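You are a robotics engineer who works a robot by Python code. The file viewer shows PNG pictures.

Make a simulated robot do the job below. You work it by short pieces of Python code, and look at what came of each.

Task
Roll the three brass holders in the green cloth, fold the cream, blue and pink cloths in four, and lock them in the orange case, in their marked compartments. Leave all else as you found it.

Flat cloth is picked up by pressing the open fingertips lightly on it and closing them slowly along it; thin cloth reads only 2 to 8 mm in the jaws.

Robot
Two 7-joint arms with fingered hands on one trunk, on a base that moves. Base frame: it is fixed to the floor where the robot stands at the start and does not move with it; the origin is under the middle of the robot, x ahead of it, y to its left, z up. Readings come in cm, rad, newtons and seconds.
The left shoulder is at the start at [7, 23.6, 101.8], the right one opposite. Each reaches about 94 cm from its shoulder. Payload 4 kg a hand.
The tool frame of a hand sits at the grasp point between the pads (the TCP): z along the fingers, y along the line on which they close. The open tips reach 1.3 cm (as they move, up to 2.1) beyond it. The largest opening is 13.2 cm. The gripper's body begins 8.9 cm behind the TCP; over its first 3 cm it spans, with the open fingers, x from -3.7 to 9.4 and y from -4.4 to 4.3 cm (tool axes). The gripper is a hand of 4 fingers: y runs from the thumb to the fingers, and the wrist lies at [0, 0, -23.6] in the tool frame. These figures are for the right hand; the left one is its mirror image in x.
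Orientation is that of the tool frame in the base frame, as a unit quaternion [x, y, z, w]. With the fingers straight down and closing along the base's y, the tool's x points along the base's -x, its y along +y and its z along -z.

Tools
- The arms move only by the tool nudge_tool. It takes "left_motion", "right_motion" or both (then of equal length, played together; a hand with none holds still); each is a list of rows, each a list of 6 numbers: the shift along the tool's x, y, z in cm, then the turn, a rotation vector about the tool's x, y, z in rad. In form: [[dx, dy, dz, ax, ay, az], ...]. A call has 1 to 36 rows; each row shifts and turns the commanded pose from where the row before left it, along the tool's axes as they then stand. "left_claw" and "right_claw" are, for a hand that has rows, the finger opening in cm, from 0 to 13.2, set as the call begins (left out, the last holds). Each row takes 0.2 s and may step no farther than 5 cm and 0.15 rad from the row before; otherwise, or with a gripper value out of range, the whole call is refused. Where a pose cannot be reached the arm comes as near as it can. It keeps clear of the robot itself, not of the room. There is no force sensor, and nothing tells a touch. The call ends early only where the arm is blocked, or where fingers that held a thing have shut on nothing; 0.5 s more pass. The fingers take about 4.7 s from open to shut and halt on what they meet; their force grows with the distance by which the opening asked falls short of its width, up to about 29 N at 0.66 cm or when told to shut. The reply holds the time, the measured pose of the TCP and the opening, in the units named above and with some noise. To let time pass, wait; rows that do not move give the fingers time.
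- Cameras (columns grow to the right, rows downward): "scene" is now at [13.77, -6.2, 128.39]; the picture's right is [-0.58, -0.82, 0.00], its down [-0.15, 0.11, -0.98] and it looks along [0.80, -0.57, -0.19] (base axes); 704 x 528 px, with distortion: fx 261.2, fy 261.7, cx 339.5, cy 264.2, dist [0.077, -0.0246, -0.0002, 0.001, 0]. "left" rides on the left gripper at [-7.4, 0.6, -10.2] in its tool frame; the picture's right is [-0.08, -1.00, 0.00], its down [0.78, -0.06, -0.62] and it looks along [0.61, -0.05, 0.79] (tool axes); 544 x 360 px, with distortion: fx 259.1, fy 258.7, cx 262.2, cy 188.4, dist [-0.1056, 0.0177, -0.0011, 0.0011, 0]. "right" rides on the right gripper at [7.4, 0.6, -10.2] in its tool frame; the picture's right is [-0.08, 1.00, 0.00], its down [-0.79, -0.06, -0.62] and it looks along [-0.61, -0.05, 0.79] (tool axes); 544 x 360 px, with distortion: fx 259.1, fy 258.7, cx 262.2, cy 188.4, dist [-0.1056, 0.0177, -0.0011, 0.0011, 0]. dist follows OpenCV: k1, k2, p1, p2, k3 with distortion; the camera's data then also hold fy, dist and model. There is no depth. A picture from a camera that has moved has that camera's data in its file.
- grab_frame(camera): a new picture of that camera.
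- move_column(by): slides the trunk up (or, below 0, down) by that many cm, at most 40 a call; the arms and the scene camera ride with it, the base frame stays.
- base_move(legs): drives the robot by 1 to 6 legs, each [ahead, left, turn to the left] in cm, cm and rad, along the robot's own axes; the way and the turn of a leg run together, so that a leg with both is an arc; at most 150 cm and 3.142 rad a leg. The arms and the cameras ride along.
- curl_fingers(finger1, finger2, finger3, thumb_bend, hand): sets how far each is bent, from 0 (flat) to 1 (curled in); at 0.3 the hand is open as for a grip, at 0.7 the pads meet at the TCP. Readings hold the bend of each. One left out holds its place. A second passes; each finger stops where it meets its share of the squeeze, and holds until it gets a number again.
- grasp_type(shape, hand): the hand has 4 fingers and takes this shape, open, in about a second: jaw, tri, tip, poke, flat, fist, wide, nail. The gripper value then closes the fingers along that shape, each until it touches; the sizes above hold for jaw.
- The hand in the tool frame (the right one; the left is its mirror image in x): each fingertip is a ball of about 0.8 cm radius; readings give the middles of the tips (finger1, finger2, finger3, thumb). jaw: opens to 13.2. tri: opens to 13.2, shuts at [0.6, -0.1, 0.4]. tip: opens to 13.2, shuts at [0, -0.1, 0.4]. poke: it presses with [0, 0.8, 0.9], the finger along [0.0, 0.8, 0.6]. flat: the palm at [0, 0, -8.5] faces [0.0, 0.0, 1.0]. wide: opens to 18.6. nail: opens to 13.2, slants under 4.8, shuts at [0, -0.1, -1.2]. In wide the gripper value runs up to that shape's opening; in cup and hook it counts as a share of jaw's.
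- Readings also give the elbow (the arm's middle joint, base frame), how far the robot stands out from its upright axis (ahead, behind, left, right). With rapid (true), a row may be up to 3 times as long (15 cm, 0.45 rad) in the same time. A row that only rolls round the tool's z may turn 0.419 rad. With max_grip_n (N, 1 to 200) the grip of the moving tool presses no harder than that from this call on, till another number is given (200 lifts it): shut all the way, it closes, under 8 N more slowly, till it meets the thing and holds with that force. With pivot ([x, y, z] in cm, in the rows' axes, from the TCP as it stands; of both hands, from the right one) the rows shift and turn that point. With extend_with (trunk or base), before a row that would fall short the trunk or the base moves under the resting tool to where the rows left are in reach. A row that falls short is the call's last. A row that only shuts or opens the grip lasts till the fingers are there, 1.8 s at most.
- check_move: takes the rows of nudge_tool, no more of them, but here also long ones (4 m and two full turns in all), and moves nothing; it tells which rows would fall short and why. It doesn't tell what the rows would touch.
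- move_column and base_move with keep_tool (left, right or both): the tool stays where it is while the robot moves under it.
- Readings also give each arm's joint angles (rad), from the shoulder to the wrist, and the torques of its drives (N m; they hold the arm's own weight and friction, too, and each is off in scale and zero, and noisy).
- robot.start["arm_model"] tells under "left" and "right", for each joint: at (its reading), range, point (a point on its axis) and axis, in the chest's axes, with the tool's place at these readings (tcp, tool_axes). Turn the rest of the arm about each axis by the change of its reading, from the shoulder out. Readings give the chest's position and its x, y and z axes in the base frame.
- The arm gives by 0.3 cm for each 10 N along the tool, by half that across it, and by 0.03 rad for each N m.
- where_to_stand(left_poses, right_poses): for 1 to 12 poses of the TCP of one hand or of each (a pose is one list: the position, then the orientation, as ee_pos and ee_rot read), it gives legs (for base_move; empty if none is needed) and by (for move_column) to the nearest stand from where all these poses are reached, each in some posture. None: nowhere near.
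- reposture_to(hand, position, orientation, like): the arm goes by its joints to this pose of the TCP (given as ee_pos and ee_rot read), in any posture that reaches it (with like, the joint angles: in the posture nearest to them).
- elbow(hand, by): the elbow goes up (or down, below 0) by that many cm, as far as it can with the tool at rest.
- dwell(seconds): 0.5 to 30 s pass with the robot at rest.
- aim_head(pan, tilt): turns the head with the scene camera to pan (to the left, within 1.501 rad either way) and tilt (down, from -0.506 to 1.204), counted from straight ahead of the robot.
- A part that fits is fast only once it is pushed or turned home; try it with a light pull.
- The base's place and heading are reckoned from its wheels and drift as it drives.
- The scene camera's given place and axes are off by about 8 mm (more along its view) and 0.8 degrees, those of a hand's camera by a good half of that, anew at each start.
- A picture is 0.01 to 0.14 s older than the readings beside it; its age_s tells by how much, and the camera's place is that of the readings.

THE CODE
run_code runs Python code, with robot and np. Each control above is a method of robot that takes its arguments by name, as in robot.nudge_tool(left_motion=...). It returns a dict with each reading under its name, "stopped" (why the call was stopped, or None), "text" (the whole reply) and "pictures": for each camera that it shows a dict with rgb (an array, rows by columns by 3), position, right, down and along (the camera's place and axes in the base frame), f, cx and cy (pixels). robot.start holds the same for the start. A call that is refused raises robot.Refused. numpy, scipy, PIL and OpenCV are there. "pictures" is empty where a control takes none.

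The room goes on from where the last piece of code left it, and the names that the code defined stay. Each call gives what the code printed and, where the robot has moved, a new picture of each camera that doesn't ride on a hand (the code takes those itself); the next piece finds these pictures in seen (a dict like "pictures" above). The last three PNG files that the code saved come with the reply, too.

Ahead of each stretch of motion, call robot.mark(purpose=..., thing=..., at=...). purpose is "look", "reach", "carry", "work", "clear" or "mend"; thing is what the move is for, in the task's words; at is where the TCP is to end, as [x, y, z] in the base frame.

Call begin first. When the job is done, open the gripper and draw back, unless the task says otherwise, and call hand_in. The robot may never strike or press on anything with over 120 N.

Request:
begin()

```text
The code runs in /workdir/runs/start0.
time_s: 0.0
left_ee_pos: [53.19, -2.89, 108.63]
left_ee_rot: [0.002, 1.0, 0.002, -0.004]
left_grip_width: 13.18
left_shape: jaw
left_bend: [0.3, 0.3, 0.3, 0.3]
left_fingertips: [[-2.26, 7.4, 0.48], [0.07, 7.36, 0.48], [2.3, 7.49, 0.54], [-0.06, -7.59, 0.37]]
left_joint angles: [2.73, -0.246, -2.539, 1.148, -0.733, 1.51, -1.662]
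left_joint torques: [16.09, 8.05, -0.06, -7.89, 0.1, 0.01, 0.01]
left_elbow: [22.7, 13.39, 131.3]
right_ee_pos: [39.5, -40.65, 98.28]
right_ee_rot: [0.003, 1.0, 0.004, -0.001]
right_grip_width: 13.18
right_shape: jaw
right_bend: [0.3, 0.3, 0.3, 0.3]
right_fingertips: [[2.28, 7.38, 0.55], [-0.01, 7.38, 0.5], [-2.34, 7.37, 0.47], [0.04, -7.56, 0.48]]
right_joint angles: [0.019, 2.426, 0.236, 1.97, -1.353, 0.873, 0.607]
right_joint torques: [8.2, 9.56, 5.85, -5.21, 0.01, 0.05, -0.11]
right_elbow: [9.49, -45.81, 128.59]
trunk travel left (down, up): [-49.8, 44.2]
robot x, y, heading: [0.03, 0.15, -0.0]
stands out: [64.0, 29.0, 30.0, 54.0]
chest position: [0.28, -0.2, 101.83]
chest axes: [[1.0, 0.0, -0.0026], [0.0, 1.0, 0.0017], [0.0026, -0.0017, 1.0]]
head pan, tilt: [-0.616, 0.183]
at 0 s; pictures: scene
```

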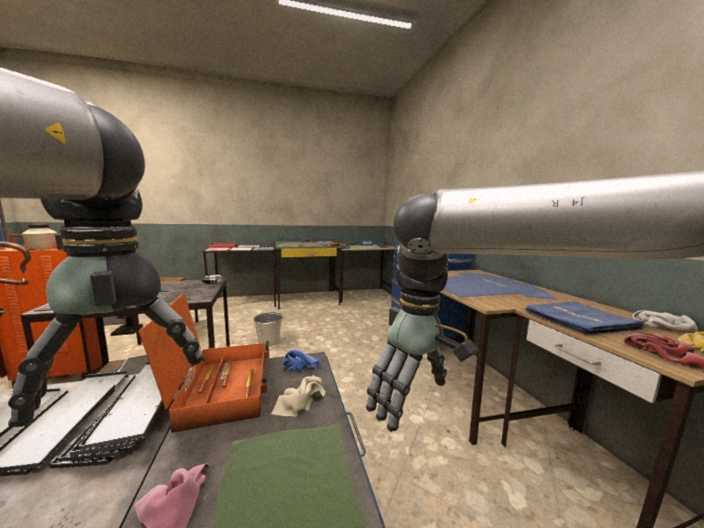

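```python
from PIL import Image
import cv2, json
print(robot.start.keys())
print({k:v for k,v in robot.start['pictures']['scene'].items() if k!='rgb'})
print(robot.start['arm_model'])
robot.mark(purpose="look", thing="table with cloths and case", at=[53,-3,108])
r=robot.aim_head(pan=0.0,tilt=0.75)
print(r['text'])
def save(p,name,scale=2):
    im=Image.fromarray(p['rgb']); 
    im=im.resize((int(im.width*scale),int(im.height*scale)),Image.LANCZOS); im.save(name)
for c in ['scene','left','right']:
    g=robot.grab_frame(camera=c)
    print(g.keys())
    p=g['pictures'][c]
    print({k:v for k,v in p.items() if k!='rgb'})
    save(p,c+'.png')
```

```text
dict_keys(['stopped', 'text', 'time_s', 'left_ee_pos', 'left_ee_rot', 'left_grip_width', 'left_shape', 'left_bend', 'left_fingertips', 'left_joint angles', 'left_joint torques', 'left_elbow', 'right_ee_pos', 'right_ee_rot', 'right_grip_width', 'right_shape', 'right_bend', 'right_fingertips', 'right_joint angles', 'right_joint torques', 'right_elbow', 'trunk travel left (down, up)', 'robot x, y, heading', 'stands out', 'chest position', 'chest axes', 'head pan, tilt', 'pictures', 'arm_model'])
{'position': array([ 13.77,  -6.2 , 128.39]), 'right': array([-5.782e-01, -8.159e-01,  1.000e-04]), 'down': array([-0.1512,  0.1071, -0.9827]), 'along': array([ 0.8017, -0.5682, -0.1853]), 'f': 261.2, 'cx': 339.5, 'cy': 264.2, 'fy': 261.7, 'dist': array([ 0.077 , -0.0246, -0.0002,  0.001 ,  0.    ]), 'model': 'radial', 'age_s': 0.1}
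{'left': {'at': [2.729, -0.24522, -2.53928, 1.1479, -0.73321, 1.50884, -1.66225], 'range': [[-1.15192, 2.96706], [-0.40143, 2.56563], [-2.56563, 2.56563], [0.03491, 2.51327], [-1.46608, 1.46608], [-2.00713, 2.00713], [-3.00197, 3.00197]], 'point': [[6.73, 16.4, 0.02], [6.73, 23.73, 0.0], [10.76, 21.21, 9.28], [22.36, 13.62, 29.5], [44.92, -3.2, 31.28], [52.72, -2.5, 30.76], [52.7, -2.51, 25.26]], 'axis': [[0.0, -1.0, 0.0017], [-0.9172, 0.0007, 0.3985], [-0.3866, 0.2412, -0.8901], [0.5994, 0.7993, -0.0437], [-0.0649, -0.0058, -0.9979], [-0.0887, 0.9961, -0.0001], [0.0033, 0.0004, 1.0]], 'slides': [False, False, False, False, False, False, False], 'tcp': [52.64, -2.51, 7.13], 'tool_axes': [[-1.0, 0.0027, 0.0033], [0.0027, 1.0, -0.0004], [-0.0033, -0.0004, -1.0]]}, 'right': {'at': [0.0199, 2.42636, 0.23614, 1.971, -1.35333, 0.87301, 0.60807], 'range': [[-1.15192, 2.96706], [-0.40143, 2.56563], [-2.56563, 2.56563], [0.03491, 2.51327], [-1.46608, 1.46608], [-2.00713, 2.00713], [-3.00197, 3.00197]], 'point': [[6.73, -16.05, 0.07], [6.73, -23.38, 0.09], [6.56, -30.2, 7.96], [9.18, -45.55, 26.89], [35.5, -35.52, 25.55], [38.92, -40.45, 20.49], [38.94, -40.42, 14.99]], 'axis': [[0.0, -1.0, 0.0017], [-0.9997, 0.0, -0.0225], [-0.017, -0.6545, 0.7559], [-0.2481, 0.7351, 0.6309], [0.3618, -0.5338, 0.7643], [0.8239, 0.5667, 0.0059], [0.0031, 0.0058, -1.0]], 'slides': [False, False, False, False, False, False, False], 'tcp': [38.99, -40.31, -3.14], 'tool_axes': [[-1.0, 0.0056, -0.0031], [0.0056, 1.0, 0.0058], [0.0031, 0.0058, -1.0]]}}
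time_s: 1.4
left_ee_pos: [53.15, -2.89, 108.66]
left_ee_rot: [0.002, 1.0, 0.002, -0.004]
left_grip_width: 13.18
left_shape: jaw
left_bend: [0.3, 0.3, 0.3, 0.3]
left_fingertips: [[-2.26, 7.4, 0.48], [0.07, 7.36, 0.48], [2.3, 7.49, 0.54], [-0.06, -7.59, 0.37]]
left_joint angles: [2.73, -0.246, -2.541, 1.147, -0.733, 1.511, -1.662]
left_joint torques: [16.2, 7.89, 0.78, -7.39, 0.08, 0.09, 0.1]
left_elbow: [22.71, 13.31, 131.31]
right_ee_pos: [39.49, -40.63, 98.27]
right_ee_rot: [0.003, 1.0, 0.005, -0.002]
right_grip_width: 13.18
right_shape: jaw
right_bend: [0.3, 0.3, 0.3, 0.3]
right_fingertips: [[2.28, 7.38, 0.55], [-0.01, 7.38, 0.5], [-2.34, 7.37, 0.47], [0.04, -7.56, 0.48]]
right_joint angles: [0.019, 2.426, 0.236, 1.97, -1.353, 0.874, 0.607]
right_joint torques: [8.5, 9.36, 5.78, -5.56, 0.08, 0.08, -0.1]
right_elbow: [9.49, -45.81, 128.59]
trunk travel left (down, up): [-49.8, 44.2]
robot x, y, heading: [0.03, 0.15, -0.0]
stands out: [64.0, 29.0, 30.0, 54.0]
chest position: [0.28, -0.2, 101.83]
chest axes: [[1.0, 0.0, -0.0026], [0.0, 1.0, 0.0017], [0.0026, -0.0017, 1.0]]
head pan, tilt: [0.002, 0.75]
dict_keys(['stopped', 'text', 'taken', 'pictures'])
{'position': array([ 14.38,  -0.2 , 122.74]), 'right': array([ 0.0011, -1.    , -0.0017]), 'down': array([-6.844e-01,  5.000e-04, -7.291e-01]), 'along': array([ 0.7291,  0.002 , -0.6844]), 'f': 261.2, 'cx': 339.5, 'cy': 264.2, 'fy': 261.7, 'dist': array([ 0.077 , -0.0246, -0.0002,  0.001 ,  0.    ]), 'model': 'radial', 'age_s': 0.104}
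dict_keys(['stopped', 'text', 'taken', 'pictures'])
{'position': array([ 60.71,  -2.37, 118.7 ]), 'right': array([ 0.0758, -0.9971, -0.0037]), 'down': array([-0.7798, -0.0616,  0.623 ]), 'along': array([-0.6214, -0.0444, -0.7822]), 'f': 259.1, 'cx': 262.2, 'cy': 188.4, 'fy': 258.7, 'dist': array([-0.1056,  0.0177, -0.0011,  0.0011,  0.    ]), 'model': 'radial', 'age_s': 0.098}
dict_keys(['stopped', 'text', 'taken', 'pictures'])
{'position': array([ 32.22, -40.14, 108.5 ]), 'right': array([0.082 , 0.9966, 0.0087]), 'down': array([ 0.7859, -0.07  ,  0.6145]), 'along': array([ 0.6129, -0.0435, -0.7889]), 'f': 259.1, 'cx': 262.2, 'cy': 188.4, 'fy': 258.7, 'dist': array([-0.1056,  0.0177, -0.0011,  0.0011,  0.    ]), 'model': 'radial', 'age_s': 0.076}
at 1 s; pictures: scene, scene.png, left.png, right.png
```

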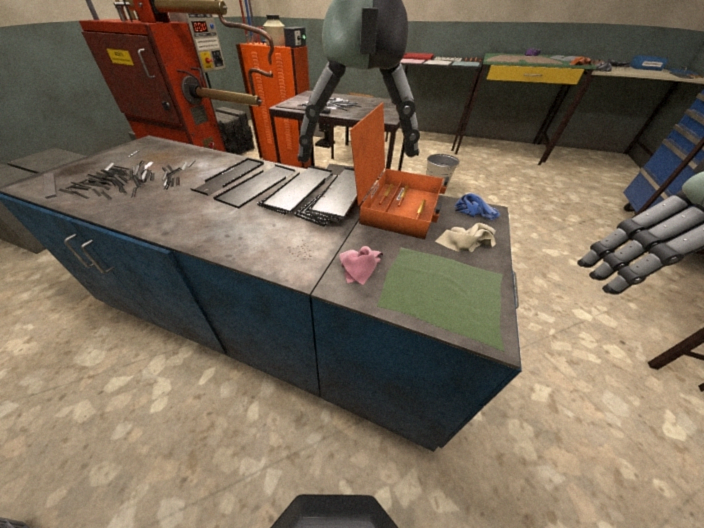

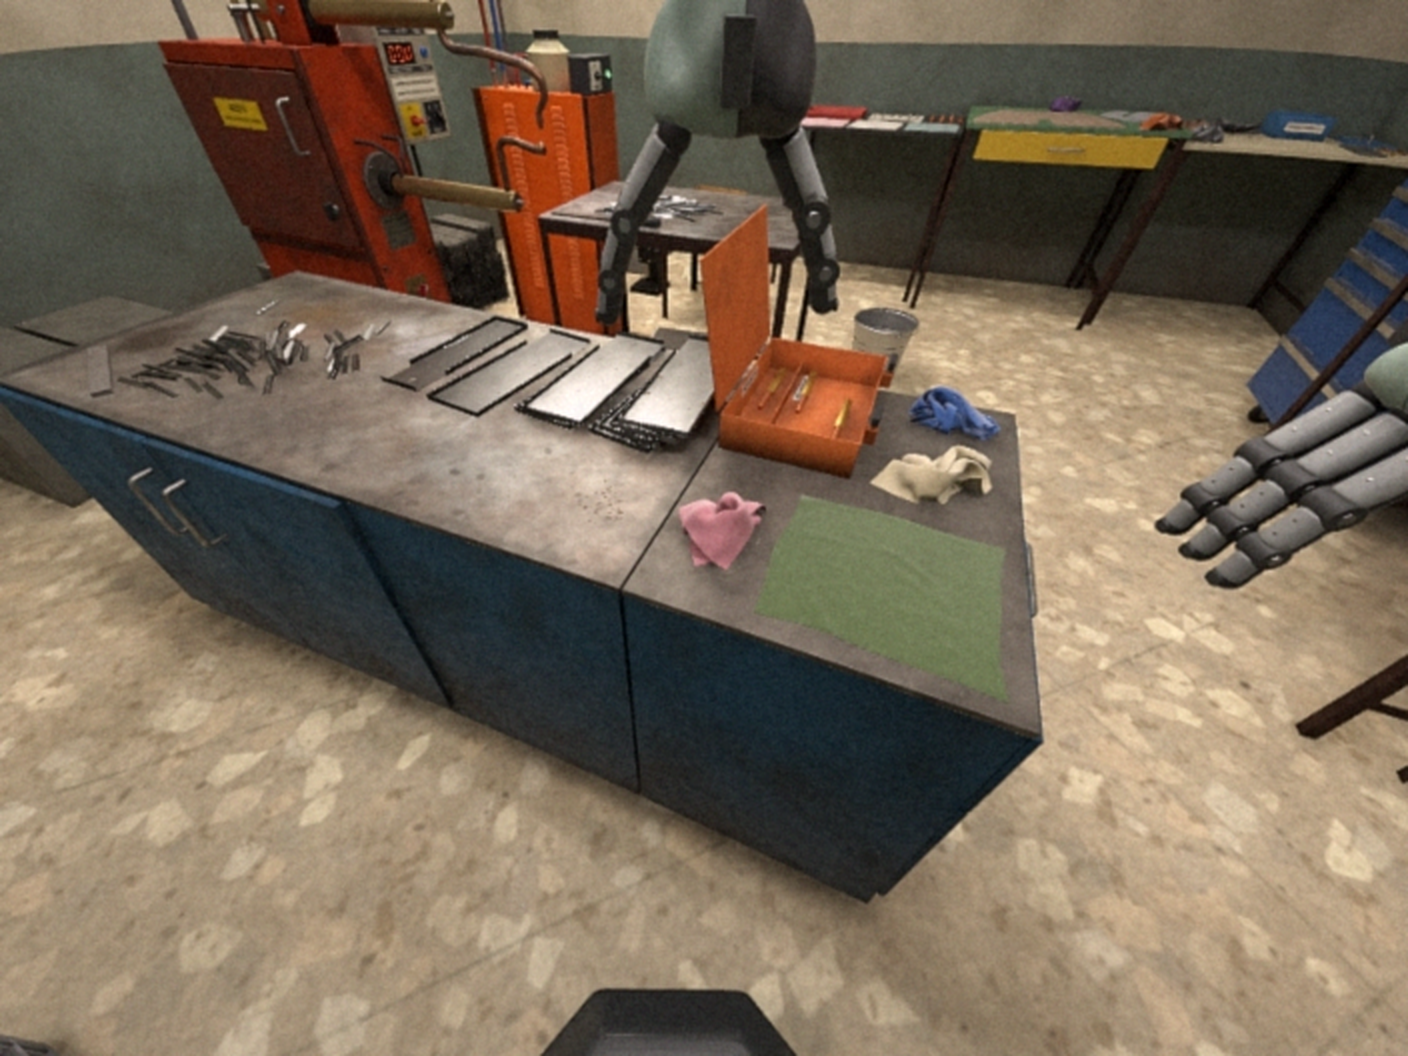

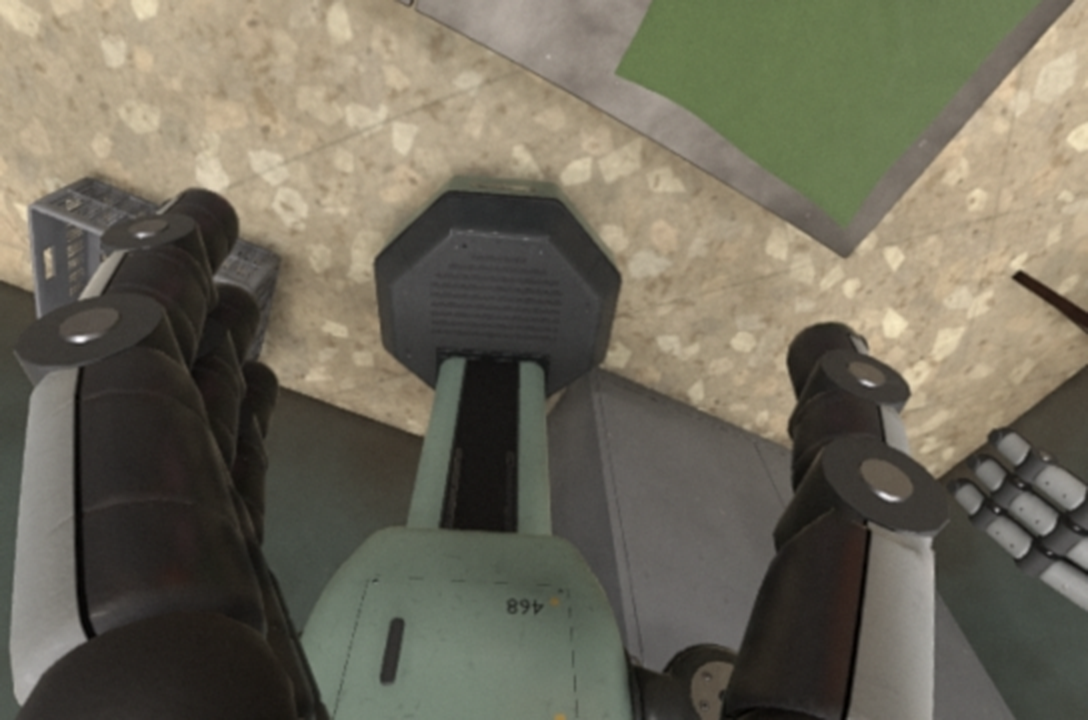

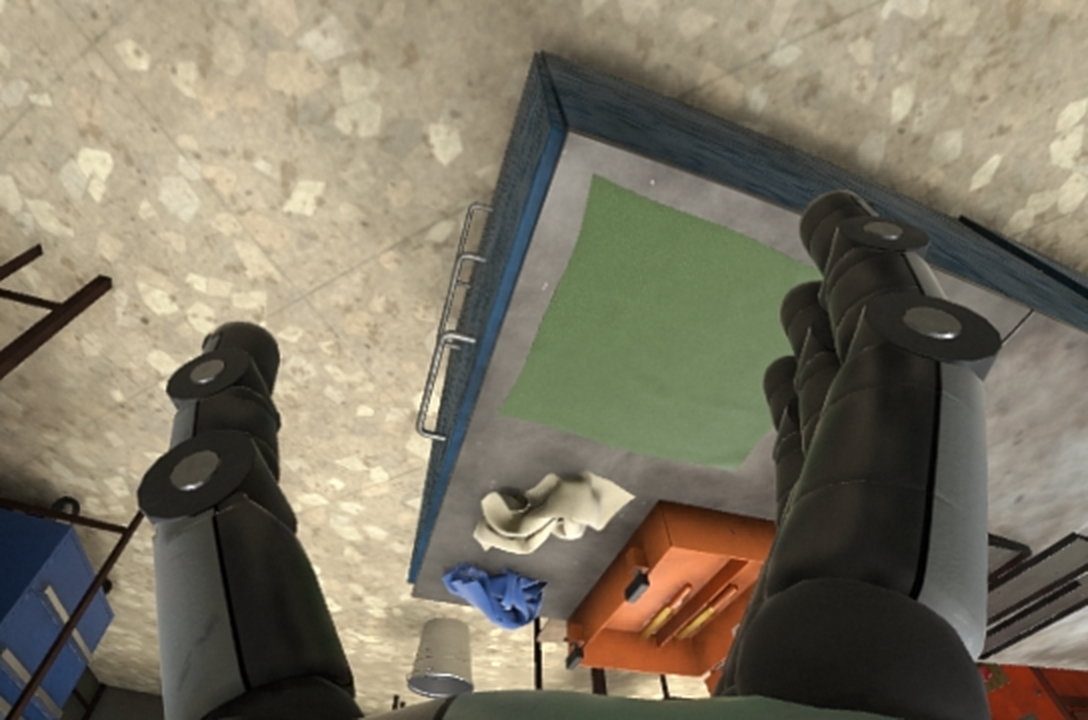

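```python
lib = r'''
import numpy as np, cv2
from PIL import Image, ImageDraw
from scipy.spatial.transform import Rotation as Rot, Slerp
def Kmat(p): return np.array([[p['f'],0,p['cx']],[0,p.get('fy',p['f']),p['cy']],[0,0,1.]])
def Rcam(p):
    R=np.array([p['right'],p['down'],p['along']],float).T
    u,s,vt=np.linalg.svd(R); return u@vt
def ray(p,uv):
    n=cv2.undistortPointsIter(np.array([[uv]],float),Kmat(p),np.array(p['dist'],float),None,None,(cv2.TERM_CRITERIA_COUNT|cv2.TERM_CRITERIA_EPS,100,1e-9))[0,0]
    d=Rcam(p)@np.array([n[0],n[1],1.]); return np.array(p['position'],float),d/np.linalg.norm(d)
def onz(p,uv,z):
    o,d=ray(p,uv); return o+d*(z-o[2])/d[2]
def proj(p,X):
    X=np.atleast_2d(np.array(X,float)); c=(X-np.array(p['position']))@Rcam(p)
    x=c[:,0]/c[:,2]; y=c[:,1]/c[:,2]; k1,k2,p1,p2,k3=p['dist']; r2=x*x+y*y
    g=1+k1*r2+k2*r2*r2+k3*r2**3
    xd=x*g+2*p1*x*y+p2*(r2+2*x*x); yd=y*g+p1*(r2+2*y*y)+2*p2*x*y
    out=np.stack([p['f']*xd+p['cx'],p.get('fy',p['f'])*yd+p['cy']],1)
    out[(c[:,2]<=0)|(r2>3.2)]=-1e4
    return out
def tri(*obs):
    A=np.zeros((3,3));b=np.zeros(3)
    for p,uv in obs:
        o,d=ray(p,uv); M=np.eye(3)-np.outer(d,d); A+=M; b+=M@o
    X=np.linalg.solve(A,b)
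    return X,[float(np.round(np.linalg.norm(proj(p,X)[0]-uv),1)) for p,uv in obs]
def crop(p,box,name,scale=4,grid=True,marks=None):
    rgb=p['rgb'] if isinstance(p,dict) else p
    x0,y0,x1,y1=box
    im=Image.fromarray(rgb).crop(box).resize((int((x1-x0)*scale),int((y1-y0)*scale)),Image.BICUBIC)
    d=ImageDraw.Draw(im)
    if grid:
        st=10 if scale>=5 else (20 if scale>=2.5 else 40)
        for x in range((x0//st+1)*st,x1,st):
            X=(x+.5-x0)*scale; d.line([X,0,X,7],fill=(255,255,0)); d.text((X-8,8),str(x),fill=(255,255,0))
        for y in range((y0//st+1)*st,y1,st):
            Y=(y+.5-y0)*scale; d.line([0,Y,7,Y],fill=(255,255,0)); d.text((9,Y-5),str(y),fill=(255,255,0))
        for x in range((x0//st+1)*st,x1,st):
            for y in range((y0//st+1)*st,y1,st):
                X=(x+.5-x0)*scale;Y=(y+.5-y0)*scale; d.ellipse([X-1,Y-1,X+1,Y+1],fill=(255,255,0))
    if marks is not None:
        for u,v in marks:
            X=(u+.5-x0)*scale;Y=(v+.5-y0)*scale; d.ellipse([X-4,Y-4,X+4,Y+4],outline=(0,255,255))
    im.save(name)
'''
open('lib.py','w').write(lib); exec(lib)
def grab(c,n=1):
    ps=[robot.grab_frame(camera=c)['pictures'][c] for i in range(n)]
    p=dict(ps[-1])
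    if n>1: p['rgb']=np.round(np.mean([q['rgb'].astype(float) for q in ps],0)).astype(np.uint8)
    return p
S0=grab('scene',6);L0=grab('left',3);R0=grab('right',6)
crop(S0,(330,90,540,380),'a.png',4)
crop(R0,(190,20,430,360),'b.png',3.5)
crop(S0,(340,150,460,250),'c.png',9,grid=False)
```

```text
at 1 s; pictures: a.png, b.png, c.png
```

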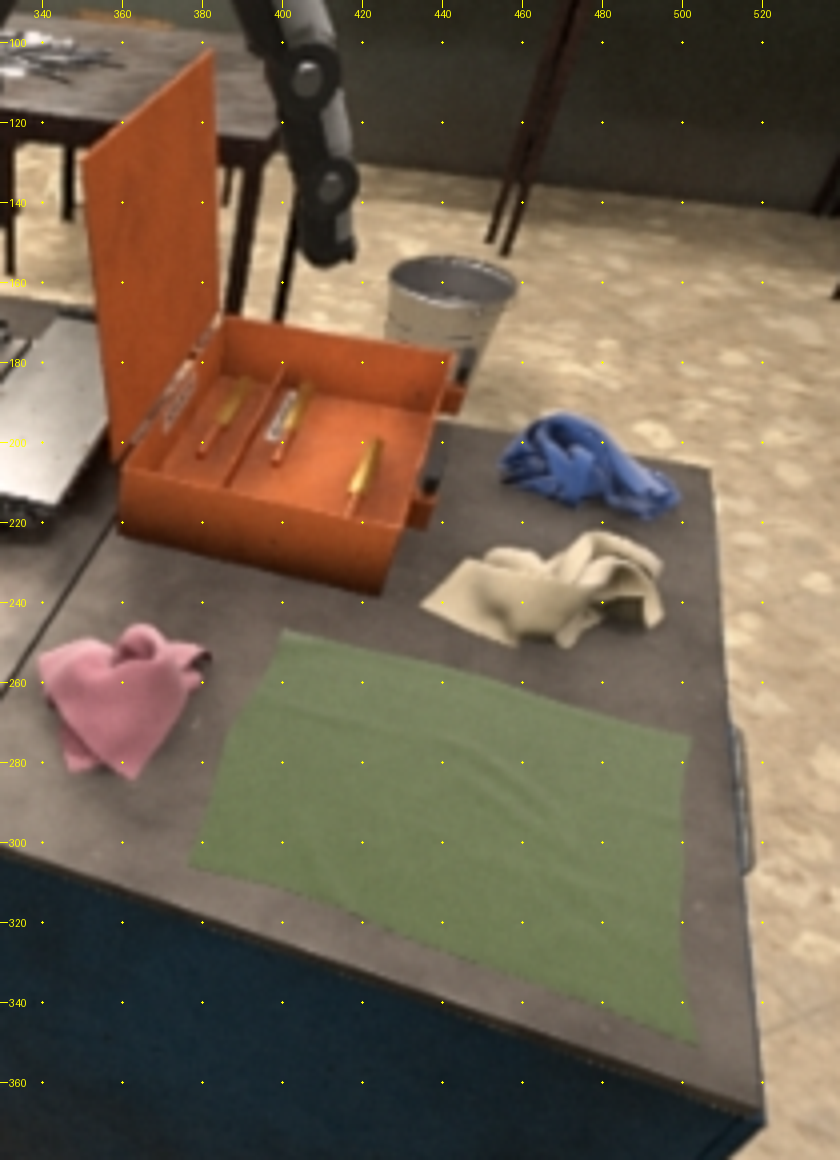

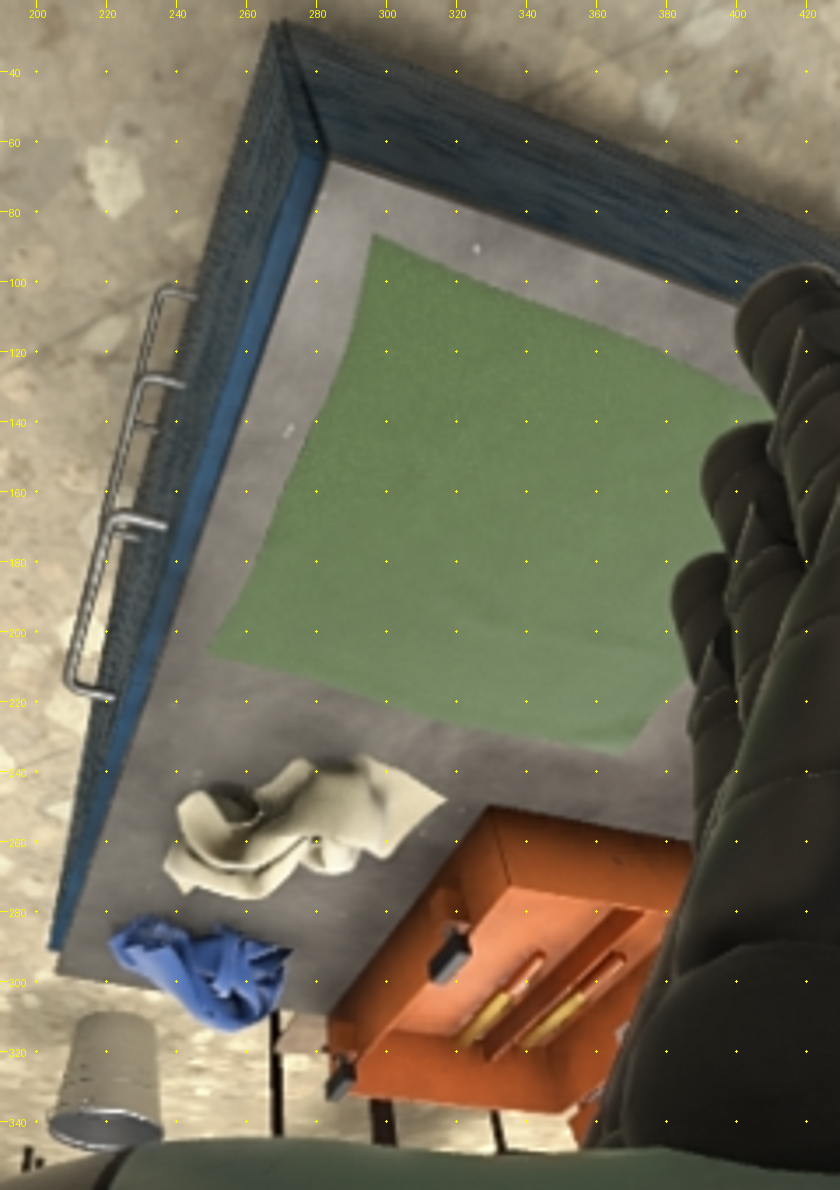

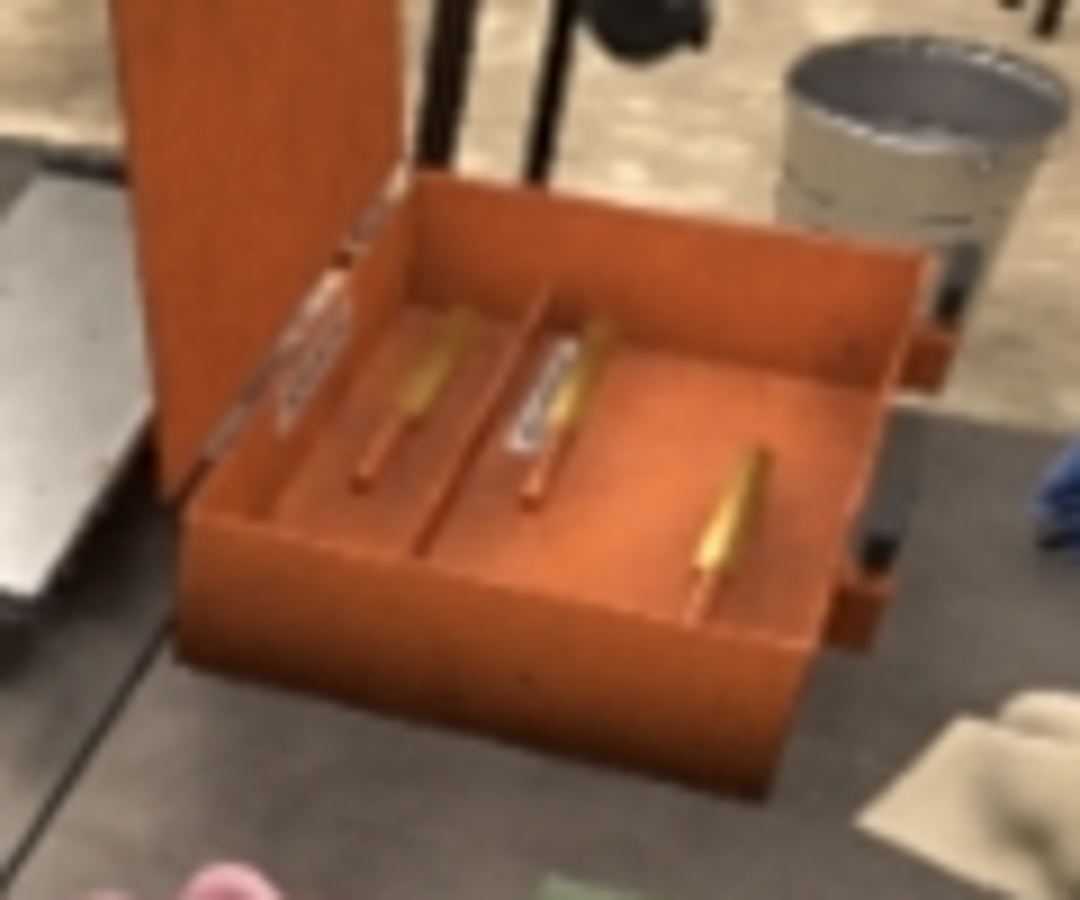

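```python
np.set_printoptions(precision=2,suppress=True,linewidth=150)
pairs={'green near right':((504,351),(296,86.5)),'green far right':((502.5,273.5),(248,205)),'green far left':((400,247),(367,234.5)),
'cream tip':((434.5,240.5),(317,248)),'case near front bottom':((424.5,238),(329,249.5)),'case near front top':((430,221),(335,273)),'top corner':((518,366),(283.5,65)),'far corner':((507,206.5),(205,297)),'case far front top':((443,177.5),(291,332))}
for k,(a,b) in pairs.items(): print(k,tri((S0,a),(R0,b)))
print(tri((S0,(504,351)),(R0,(296,86.5)),(L0,(423.5,113))))
print(tri((S0,(376.5,305.5)),(L0,(307.5,36))))
```

```text
green near right (array([ 44.07, -35.67,  69.05]), [0.3, 0.4])
green far right (array([ 66.9 , -45.48,  69.46]), [1.0, 1.4])
green far left (array([ 78.81, -19.3 ,  69.25]), [1.1, 1.6])
cream tip (array([ 81.9 , -30.82,  69.5 ]), [0.8, 1.1])
case near front bottom (array([ 82.96, -27.86,  69.55]), [1.2, 1.7])
case near front top (array([ 82.69, -27.93,  76.31]), [1.3, 1.8])
top corner (array([ 41.03, -37.36,  68.45]), [0.7, 0.9])
far corner (array([102.65, -62.75,  69.09]), [0.7, 0.9])
case far front top (array([107.54, -38.05,  78.48]), [1.1, 1.4])
(array([ 43.93, -35.81,  69.65]), [2.4, 0.8, 2.7])
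(array([55.29, -9.76, 70.19]), [1.7, 2.5])
at 1 s; pictures: none, as the robot has not moved
```

```python
lib2=r'''
def topview(p,box,name=None,z=None,ppc=12,marks=None,grid=5,W=None):
    # box in work frame (x0,x1,y0,y1); picture: up = +x, left = +y
    if z is None: z=ZT
    x0,x1,y0,y1=box
    H=int((x1-x0)*ppc);Wd=int((y1-y0)*ppc)
    xs=x1-(np.arange(H)+.5)/ppc; ys=y1-(np.arange(Wd)+.5)/ppc
    X,Y=np.meshgrid(xs,ys,indexing='ij')
    P=np.stack([X.ravel(),Y.ravel(),np.full(X.size,z)],1)
    if W is not None: P=W(P)
    uv=proj(p,P).reshape(H,Wd,2).astype(np.float32)
    out=cv2.remap(p['rgb'],uv[...,0],uv[...,1],cv2.INTER_CUBIC)
    if name:
        im=Image.fromarray(out); d=ImageDraw.Draw(im)
        for x in np.arange(np.ceil(x0/grid)*grid,x1,grid):
            r=(x1-x)*ppc; d.text((2,r-5),'%g'%x,fill=(255,255,0))
            for y in np.arange(np.ceil(y0/grid)*grid,y1,grid):
                c=(y1-y)*ppc; d.ellipse([c-1.5,r-1.5,c+1.5,r+1.5],fill=(255,255,0))
        for y in np.arange(np.ceil(y0/grid)*grid,y1,grid):
            d.text(((y1-y)*ppc-8,2),'%g'%y,fill=(255,255,0))
        if marks is not None:
            for m in marks:
                r=(x1-m[0])*ppc;c=(y1-m[1])*ppc; d.ellipse([c-5,r-5,c+5,r+5],outline=(0,255,255))
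        im.save(name)
    return out
'''
open('lib2.py','w').write(lib2); exec(lib2)
ZT=69.5
topview(S0,(30,130,-75,45),'a.png',ppc=9,grid=10)
Ss=robot.start['pictures']['scene']
topview(Ss,(-20,200,-200,20),'b.png',z=0,ppc=4,grid=20)
for uv in [(474,443),(505,446),(645,528),(580,432)]: print(onz(Ss,uv,0))
for uv in [(518,366),(507,206.5),(311,293),(360,219)]: print(onz(S0,uv,ZT))
print(onz(S0,(650,365),0), onz(R0,(55,141),0))
```

```text
[  78.27 -145.54    0.  ]
[  67.73 -158.03    0.  ]
[  15.65 -162.43    0.  ]
[  47.76 -205.48    0.  ]
[ 40.64 -36.62  69.5 ]
[102.49 -62.57  69.5 ]
[59.92  7.53 69.5 ]
[95.06 -7.47 69.5 ]
[  76.56 -144.27    0.  ] [  78.04 -145.5     0.  ]
at 1 s; pictures: a.png, b.png
```

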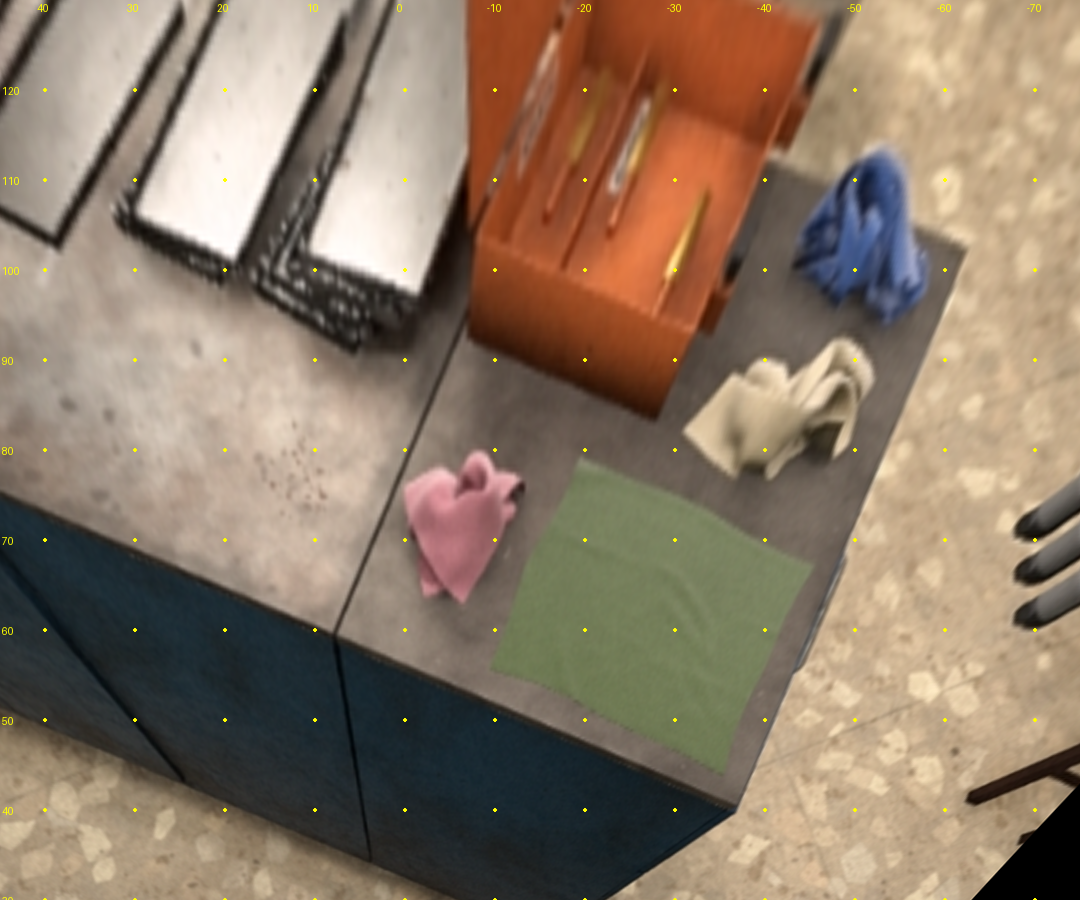

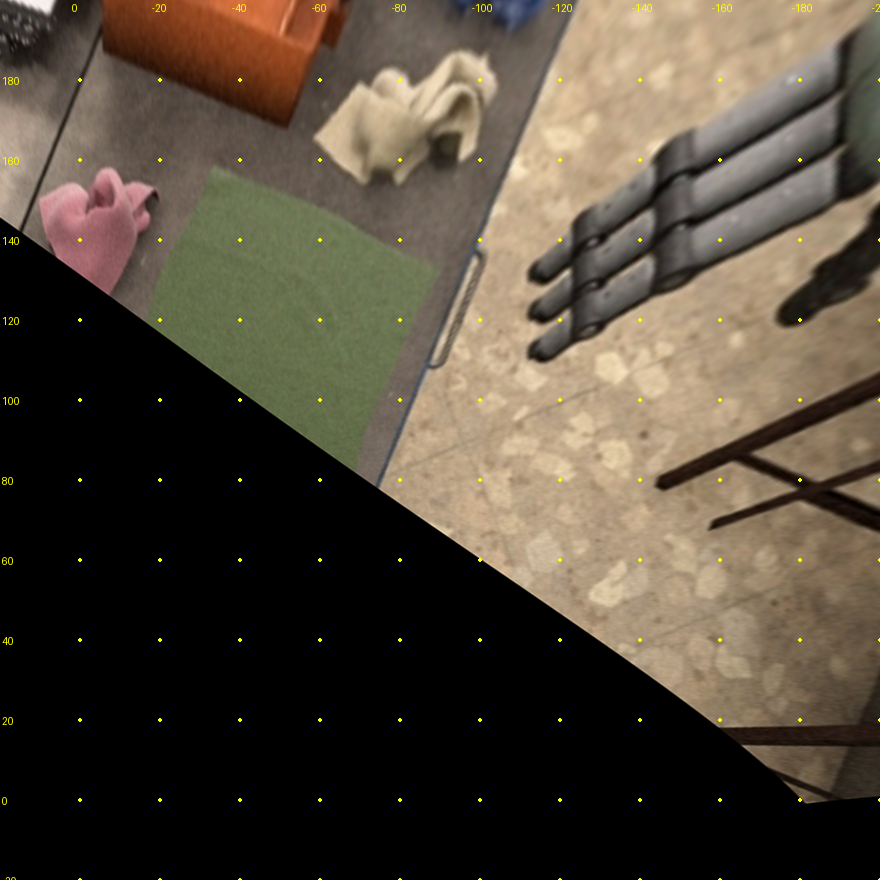

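```python
topview(L0,(-100,60,-140,100),'a.png',z=0,ppc=4,grid=20)
print(tri((S0,(513.5,271)),(R0,(209,214))), tri((S0,(517,307)),(R0,(222,168))))
O=np.array([40.7,-36.8]); a=np.arctan2(-62.6+36.8,102.5-40.7); print(np.degrees(a))
U=np.array([np.cos(a),np.sin(a)]);V=np.array([-np.sin(a),np.cos(a)])
print(O+22*U-36*V)
X=tri((S0,(517,307)),(R0,(222,168)))[0]; print((X[:2]-O)@U,(X[:2]-O)@V)
import time
```

```text
(array([ 76.92, -57.03,  60.55]), [0.9, 1.1]) (array([ 62.81, -51.2 ,  60.53]), [0.6, 0.7])
-22.659352040005867
[ 47.13 -78.5 ]
25.949452197867075 -4.769889616610759
at 1 s; pictures: a.png
```

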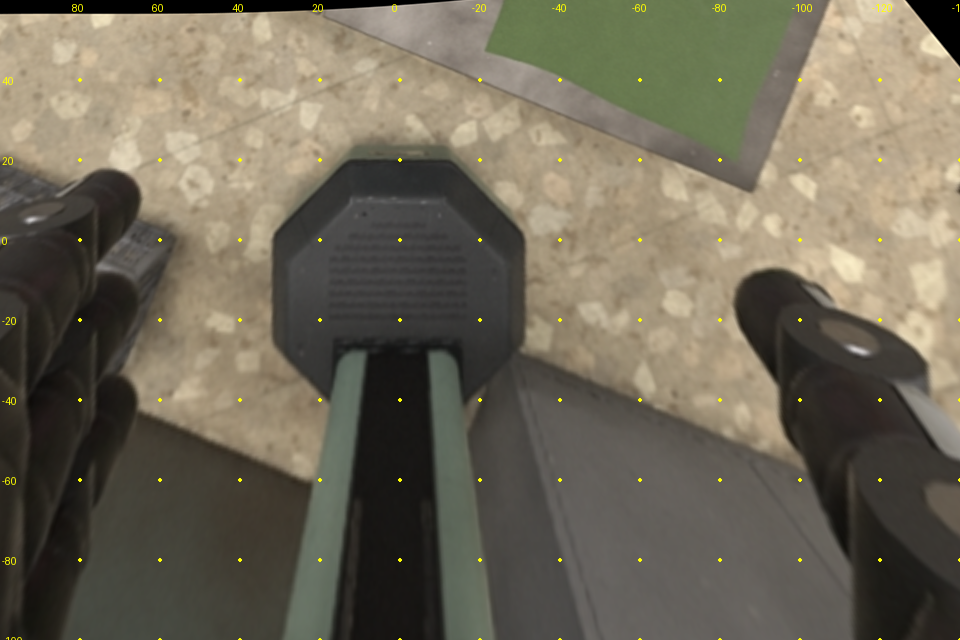

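```python
def uv2b(u,v): return O+u*U+v*V
def R2(t): return np.array([[np.cos(t),-np.sin(t)],[np.sin(t),np.cos(t)]])
H=a+np.pi/2
P1=uv2b(-35,-4.5)
leg1=[P1[0],P1[1],0]
c=O-P1  # corner in robot frame
leg2=[c[1]*H,-c[0]*H,H]
P3=O+R2(H)@(P1-O)
Pf=uv2b(23,-35.5)
d=R2(-H)@(Pf-P3)
leg3=[d[0],d[1],0]
print(leg1,leg2,leg3,(P3-O)@U,(P3-O)@V)
robot.mark(purpose="reach",thing="front of the cabinet with the cloths and the orange case",at=[*uv2b(26,17),108.6])
r=robot.base_move(legs=[[float(x) for x in l] for l in (leg1,leg2,leg3)])
print(r['text']); print(Pf,H)
```

```text
[np.float64(6.667961217847517), np.float64(-27.468851285609624), 0] [np.float64(-10.96704863740687), np.float64(-39.998400623322105), np.float64(1.1753160273283003)] [np.float64(-1.4679612178475046), np.float64(-32.33114871439037), 0] -9.331148714390375 -34.03203878215249
time_s: 7.3
left_ee_pos: [56.41, -16.28, 108.68]
left_ee_rot: [0.0, 1.0, 0.002, -0.004]
left_grip_width: 13.18
left_shape: jaw
left_bend: [0.3, 0.3, 0.3, 0.3]
left_fingertips: [[-2.26, 7.4, 0.48], [0.07, 7.36, 0.48], [2.3, 7.49, 0.54], [-0.06, -7.59, 0.37]]
left_joint angles: [2.73, -0.246, -2.541, 1.147, -0.733, 1.511, -1.662]
left_joint torques: [15.8, 8.08, 0.18, -7.99, 0.13, 0.07, 0.01]
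left_elbow: [25.9, -0.09, 131.31]
right_ee_pos: [42.89, -54.08, 98.29]
right_ee_rot: [0.001, 1.0, 0.005, -0.002]
right_grip_width: 13.18
right_shape: jaw
right_bend: [0.3, 0.3, 0.3, 0.3]
right_fingertips: [[2.28, 7.38, 0.55], [-0.01, 7.38, 0.5], [-2.34, 7.37, 0.47], [0.04, -7.56, 0.48]]
right_joint angles: [0.019, 2.426, 0.236, 1.97, -1.353, 0.874, 0.607]
right_joint torques: [8.51, 9.43, 5.59, -4.98, 0.07, 0.01, -0.11]
right_elbow: [12.92, -59.31, 128.6]
trunk travel left (down, up): [-49.8, 44.2]
robot x, y, heading: [3.31, -13.69, 0.002]
stands out: [64.0, 29.0, 30.0, 54.0]
chest position: [3.5, -13.75, 101.83]
chest axes: [[1.0, 0.0033, -0.0026], [-0.0033, 1.0, 0.0017], [0.0026, -0.0017, 1.0]]
head pan, tilt: [0.002, 0.75]
stopped in leg 1: the robot was blocked (the scanner: something stands in the base's way); the commanded pose is now the measured one
[ 48.25 -78.42] 1.1753160273283003
at 7 s; pictures: scene
```

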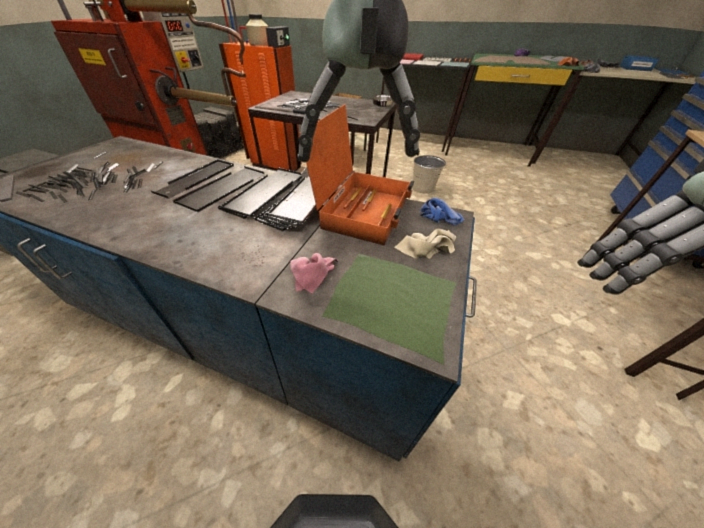

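```python
S1=grab('scene',6);L1=grab('left',6);R1=grab('right',6)
L1b=dict(L1); L1b['rgb']=np.clip(255*(L1['rgb']/255.)**0.7,0,255).astype(np.uint8)
crop(L1b,(150,40,480,360),'a.png',3.2)
topview(L1b,(-80,60,-120,60),'b.png',z=0,ppc=6,grid=10)
L0b=dict(L0); L0b['rgb']=np.clip(255*(L0['rgb']/255.)**0.7,0,255).astype(np.uint8)
crop(L0b,(150,40,480,360),'c.png',3.2)
```

```text
at 7 s; pictures: a.png, b.png, c.png
```

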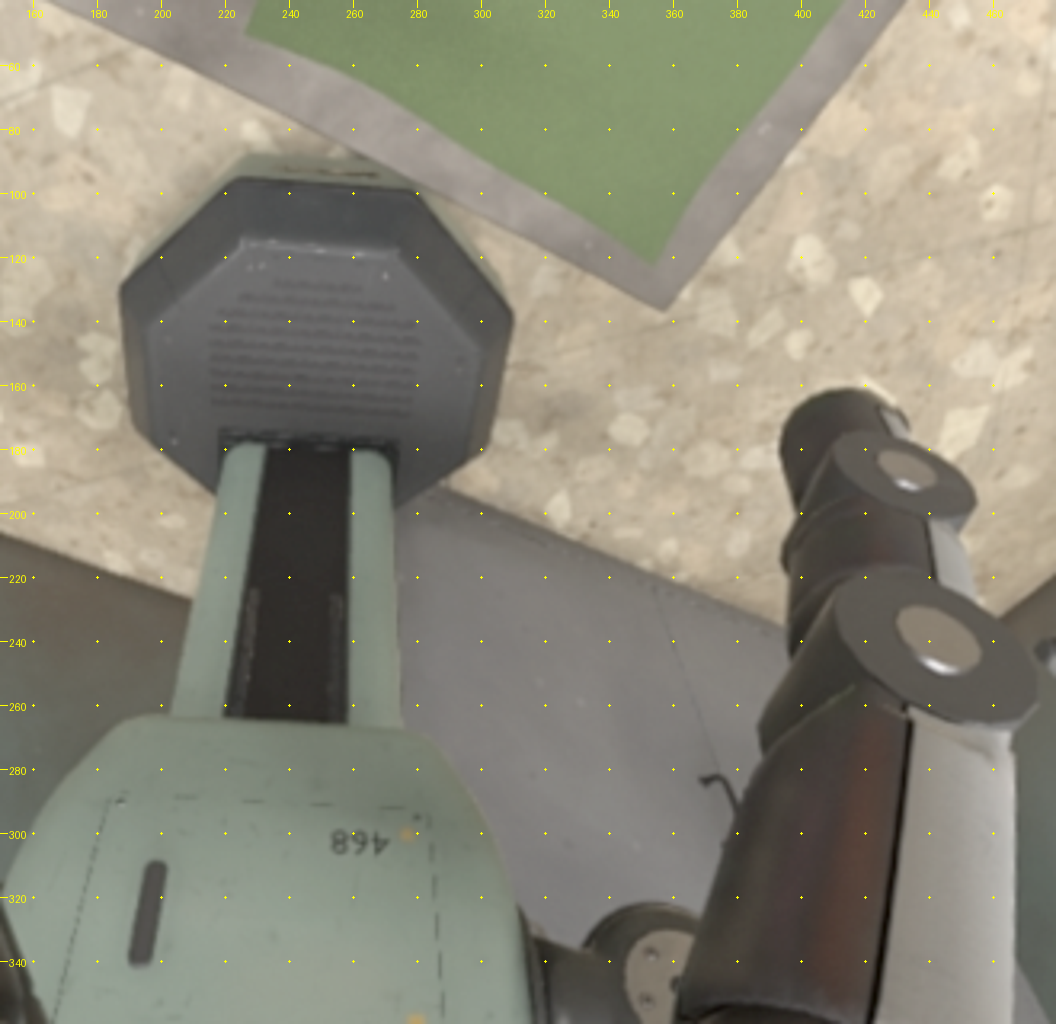

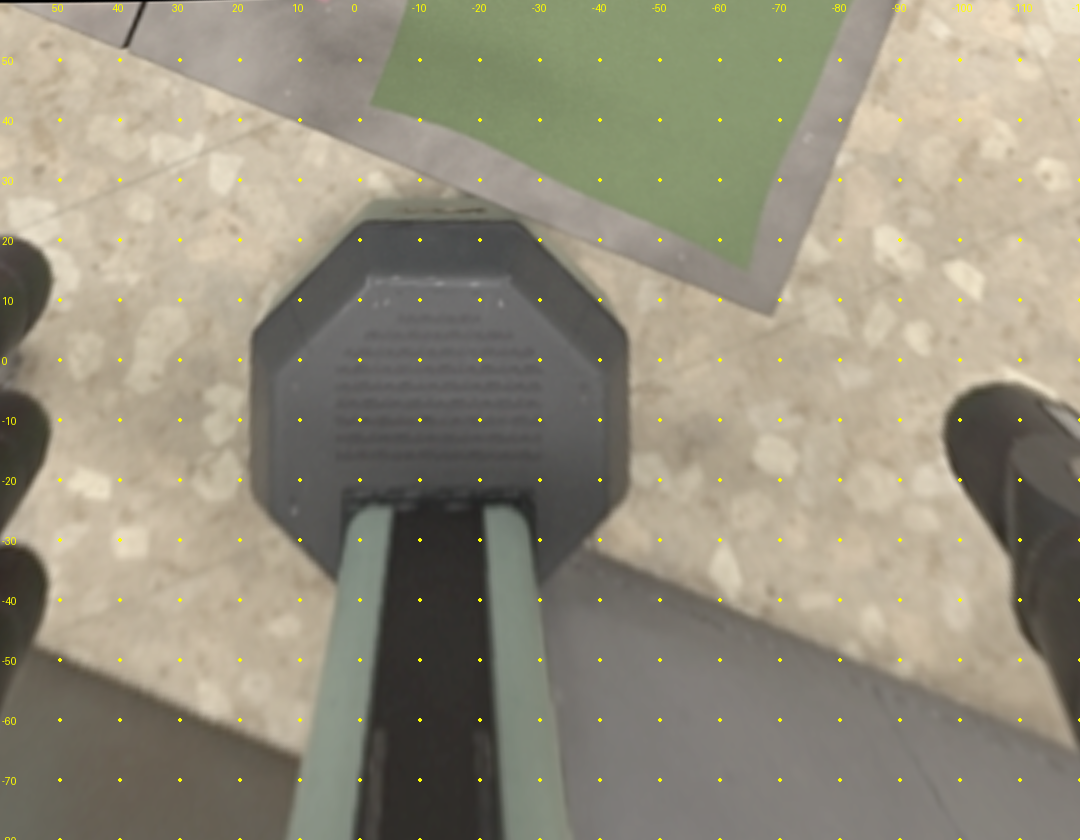

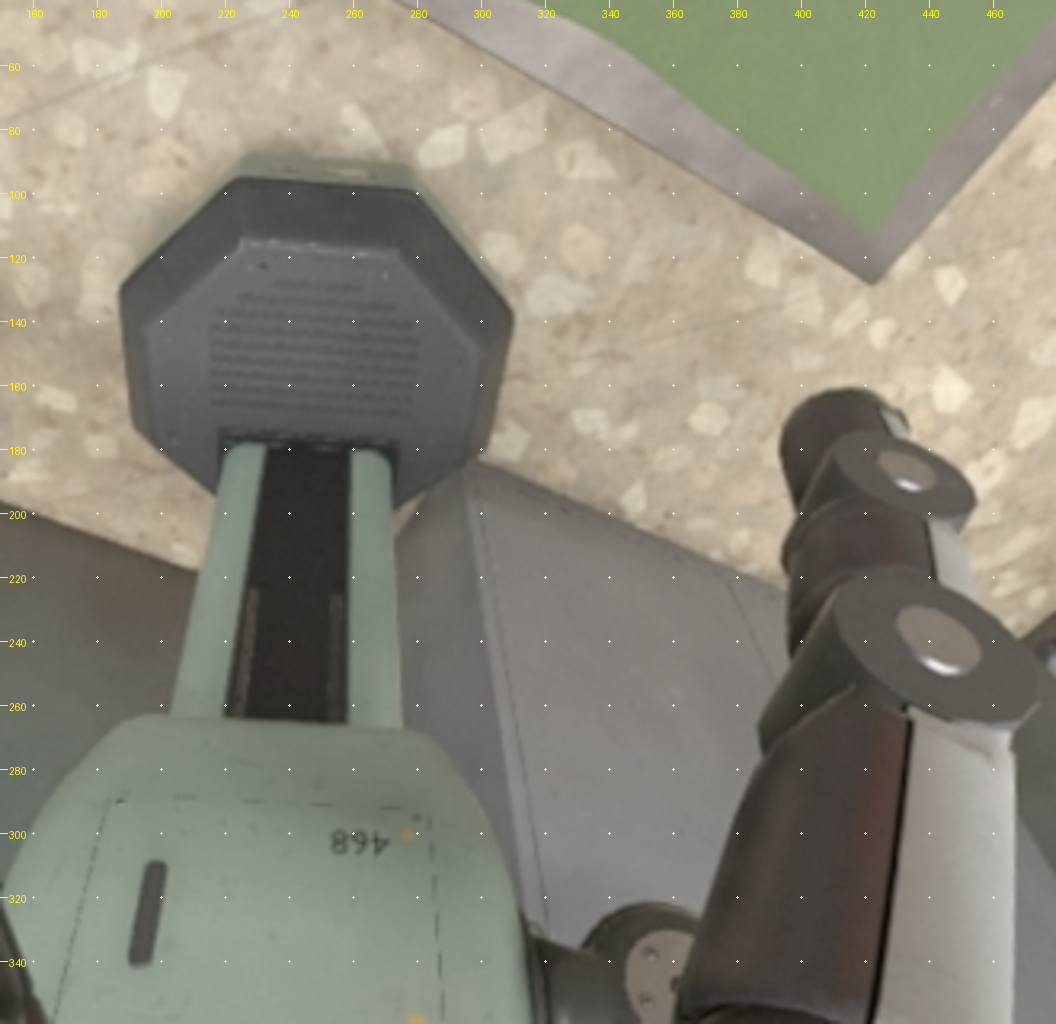

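```python
cur=np.array(r['robot x, y, heading'])
Pa=np.array([9.8,-24.0]); Pb=np.array([7.7,-36.8])
leg1=[*(Pa-cur[:2]),0]; leg2=[*(Pb-Pa),0]
cc=O-Pb
leg3=[cc[1]*H-1.5,-cc[0]*H,H]
def adv(pose,leg):
    t=leg[2]; s=np.sinc(t/2/np.pi)
    return np.array([*(pose[:2]+R2(pose[2]+t/2)@np.array(leg[:2])*s),pose[2]+t])
p3=adv(np.array([*Pb,0]),leg3)
Pf=uv2b(23,-36.5)
leg4=[*(R2(-H)@(Pf-p3[:2])),0]
print(leg1,leg2,leg3,leg4,(p3[:2]-O)@U,(p3[:2]-O)@V)
robot.mark(purpose="reach",thing="front of the cabinet with the cloths and the orange case",at=[*uv2b(26,17),108.6])
r=robot.base_move(legs=[[float(x) for x in l] for l in (leg1,leg2,leg3,leg4)])
print(r['text']); print(Pf,H)
```

```text
[np.float64(6.49), np.float64(-10.31), 0] [np.float64(-2.1000000000000005), np.float64(-12.799999999999997), 0] [np.float64(-1.5), np.float64(-38.78542890183391), np.float64(1.1753160273283003)] [np.float64(-2.3222593583980244), np.float64(-23.78457435261127), 0] -0.7845743526112735 -34.17774064160198
time_s: 14.4
left_ee_pos: [72.07, -32.7, 108.67]
left_ee_rot: [-0.54, 0.841, -0.001, -0.005]
left_grip_width: 13.18
left_shape: jaw
left_bend: [0.3, 0.3, 0.3, 0.3]
left_fingertips: [[-2.26, 7.4, 0.48], [0.07, 7.36, 0.48], [2.3, 7.49, 0.54], [-0.06, -7.59, 0.37]]
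left_joint angles: [2.73, -0.246, -2.541, 1.147, -0.733, 1.511, -1.663]
left_joint torques: [16.2, 8.61, -0.12, -7.39, 0.05, -0.04, 0.08]
left_elbow: [44.71, -53.71, 131.31]
right_ee_pos: [100.77, -60.77, 98.32]
right_ee_rot: [-0.539, 0.842, 0.003, -0.004]
right_grip_width: 13.18
right_shape: jaw
right_bend: [0.3, 0.3, 0.3, 0.3]
right_fingertips: [[2.28, 7.38, 0.55], [-0.01, 7.38, 0.5], [-2.34, 7.37, 0.47], [0.04, -7.56, 0.48]]
right_joint angles: [0.019, 2.426, 0.236, 1.97, -1.353, 0.874, 0.609]
right_joint torques: [8.86, 9.63, 6.12, -5.19, 0.09, 0.03, -0.11]
right_elbow: [93.09, -90.2, 128.61]
trunk travel left (down, up): [-49.8, 44.2]
robot x, y, heading: [47.36, -79.78, 1.14]
stands out: [64.0, 29.0, 30.0, 54.0]
chest position: [47.72, -79.71, 101.79]
chest axes: [[0.4142, 0.9102, -0.0026], [-0.9102, 0.4142, 0.0016], [0.0025, 0.0017, 1.0]]
head pan, tilt: [0.002, 0.75]
cut short: leg 3
[ 47.86 -79.34] 1.1753160273283003
at 14 s; pictures: scene
```

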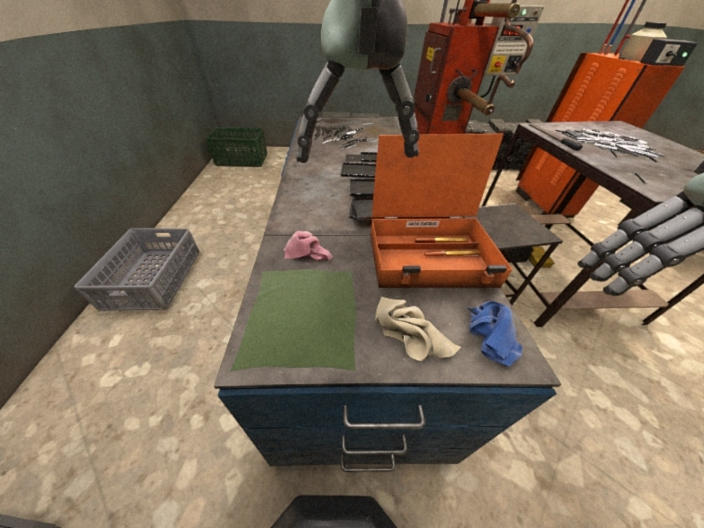

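```python
S2=grab('scene',10);R2_=grab('right',8);L2=grab('left',6)
crop(S2,(360,190,530,300),'a.png',7)
crop(S2,(205,215,570,400),'b.png',3.5)
save(R2_,'c.png',2)
print(onz(S2,(216,386),ZT),onz(S2,(560,385),ZT))
```

```text
[ 40.54 -36.85  69.5 ] [101.57 -63.82  69.5 ]
at 14 s; pictures: a.png, b.png, c.png
```

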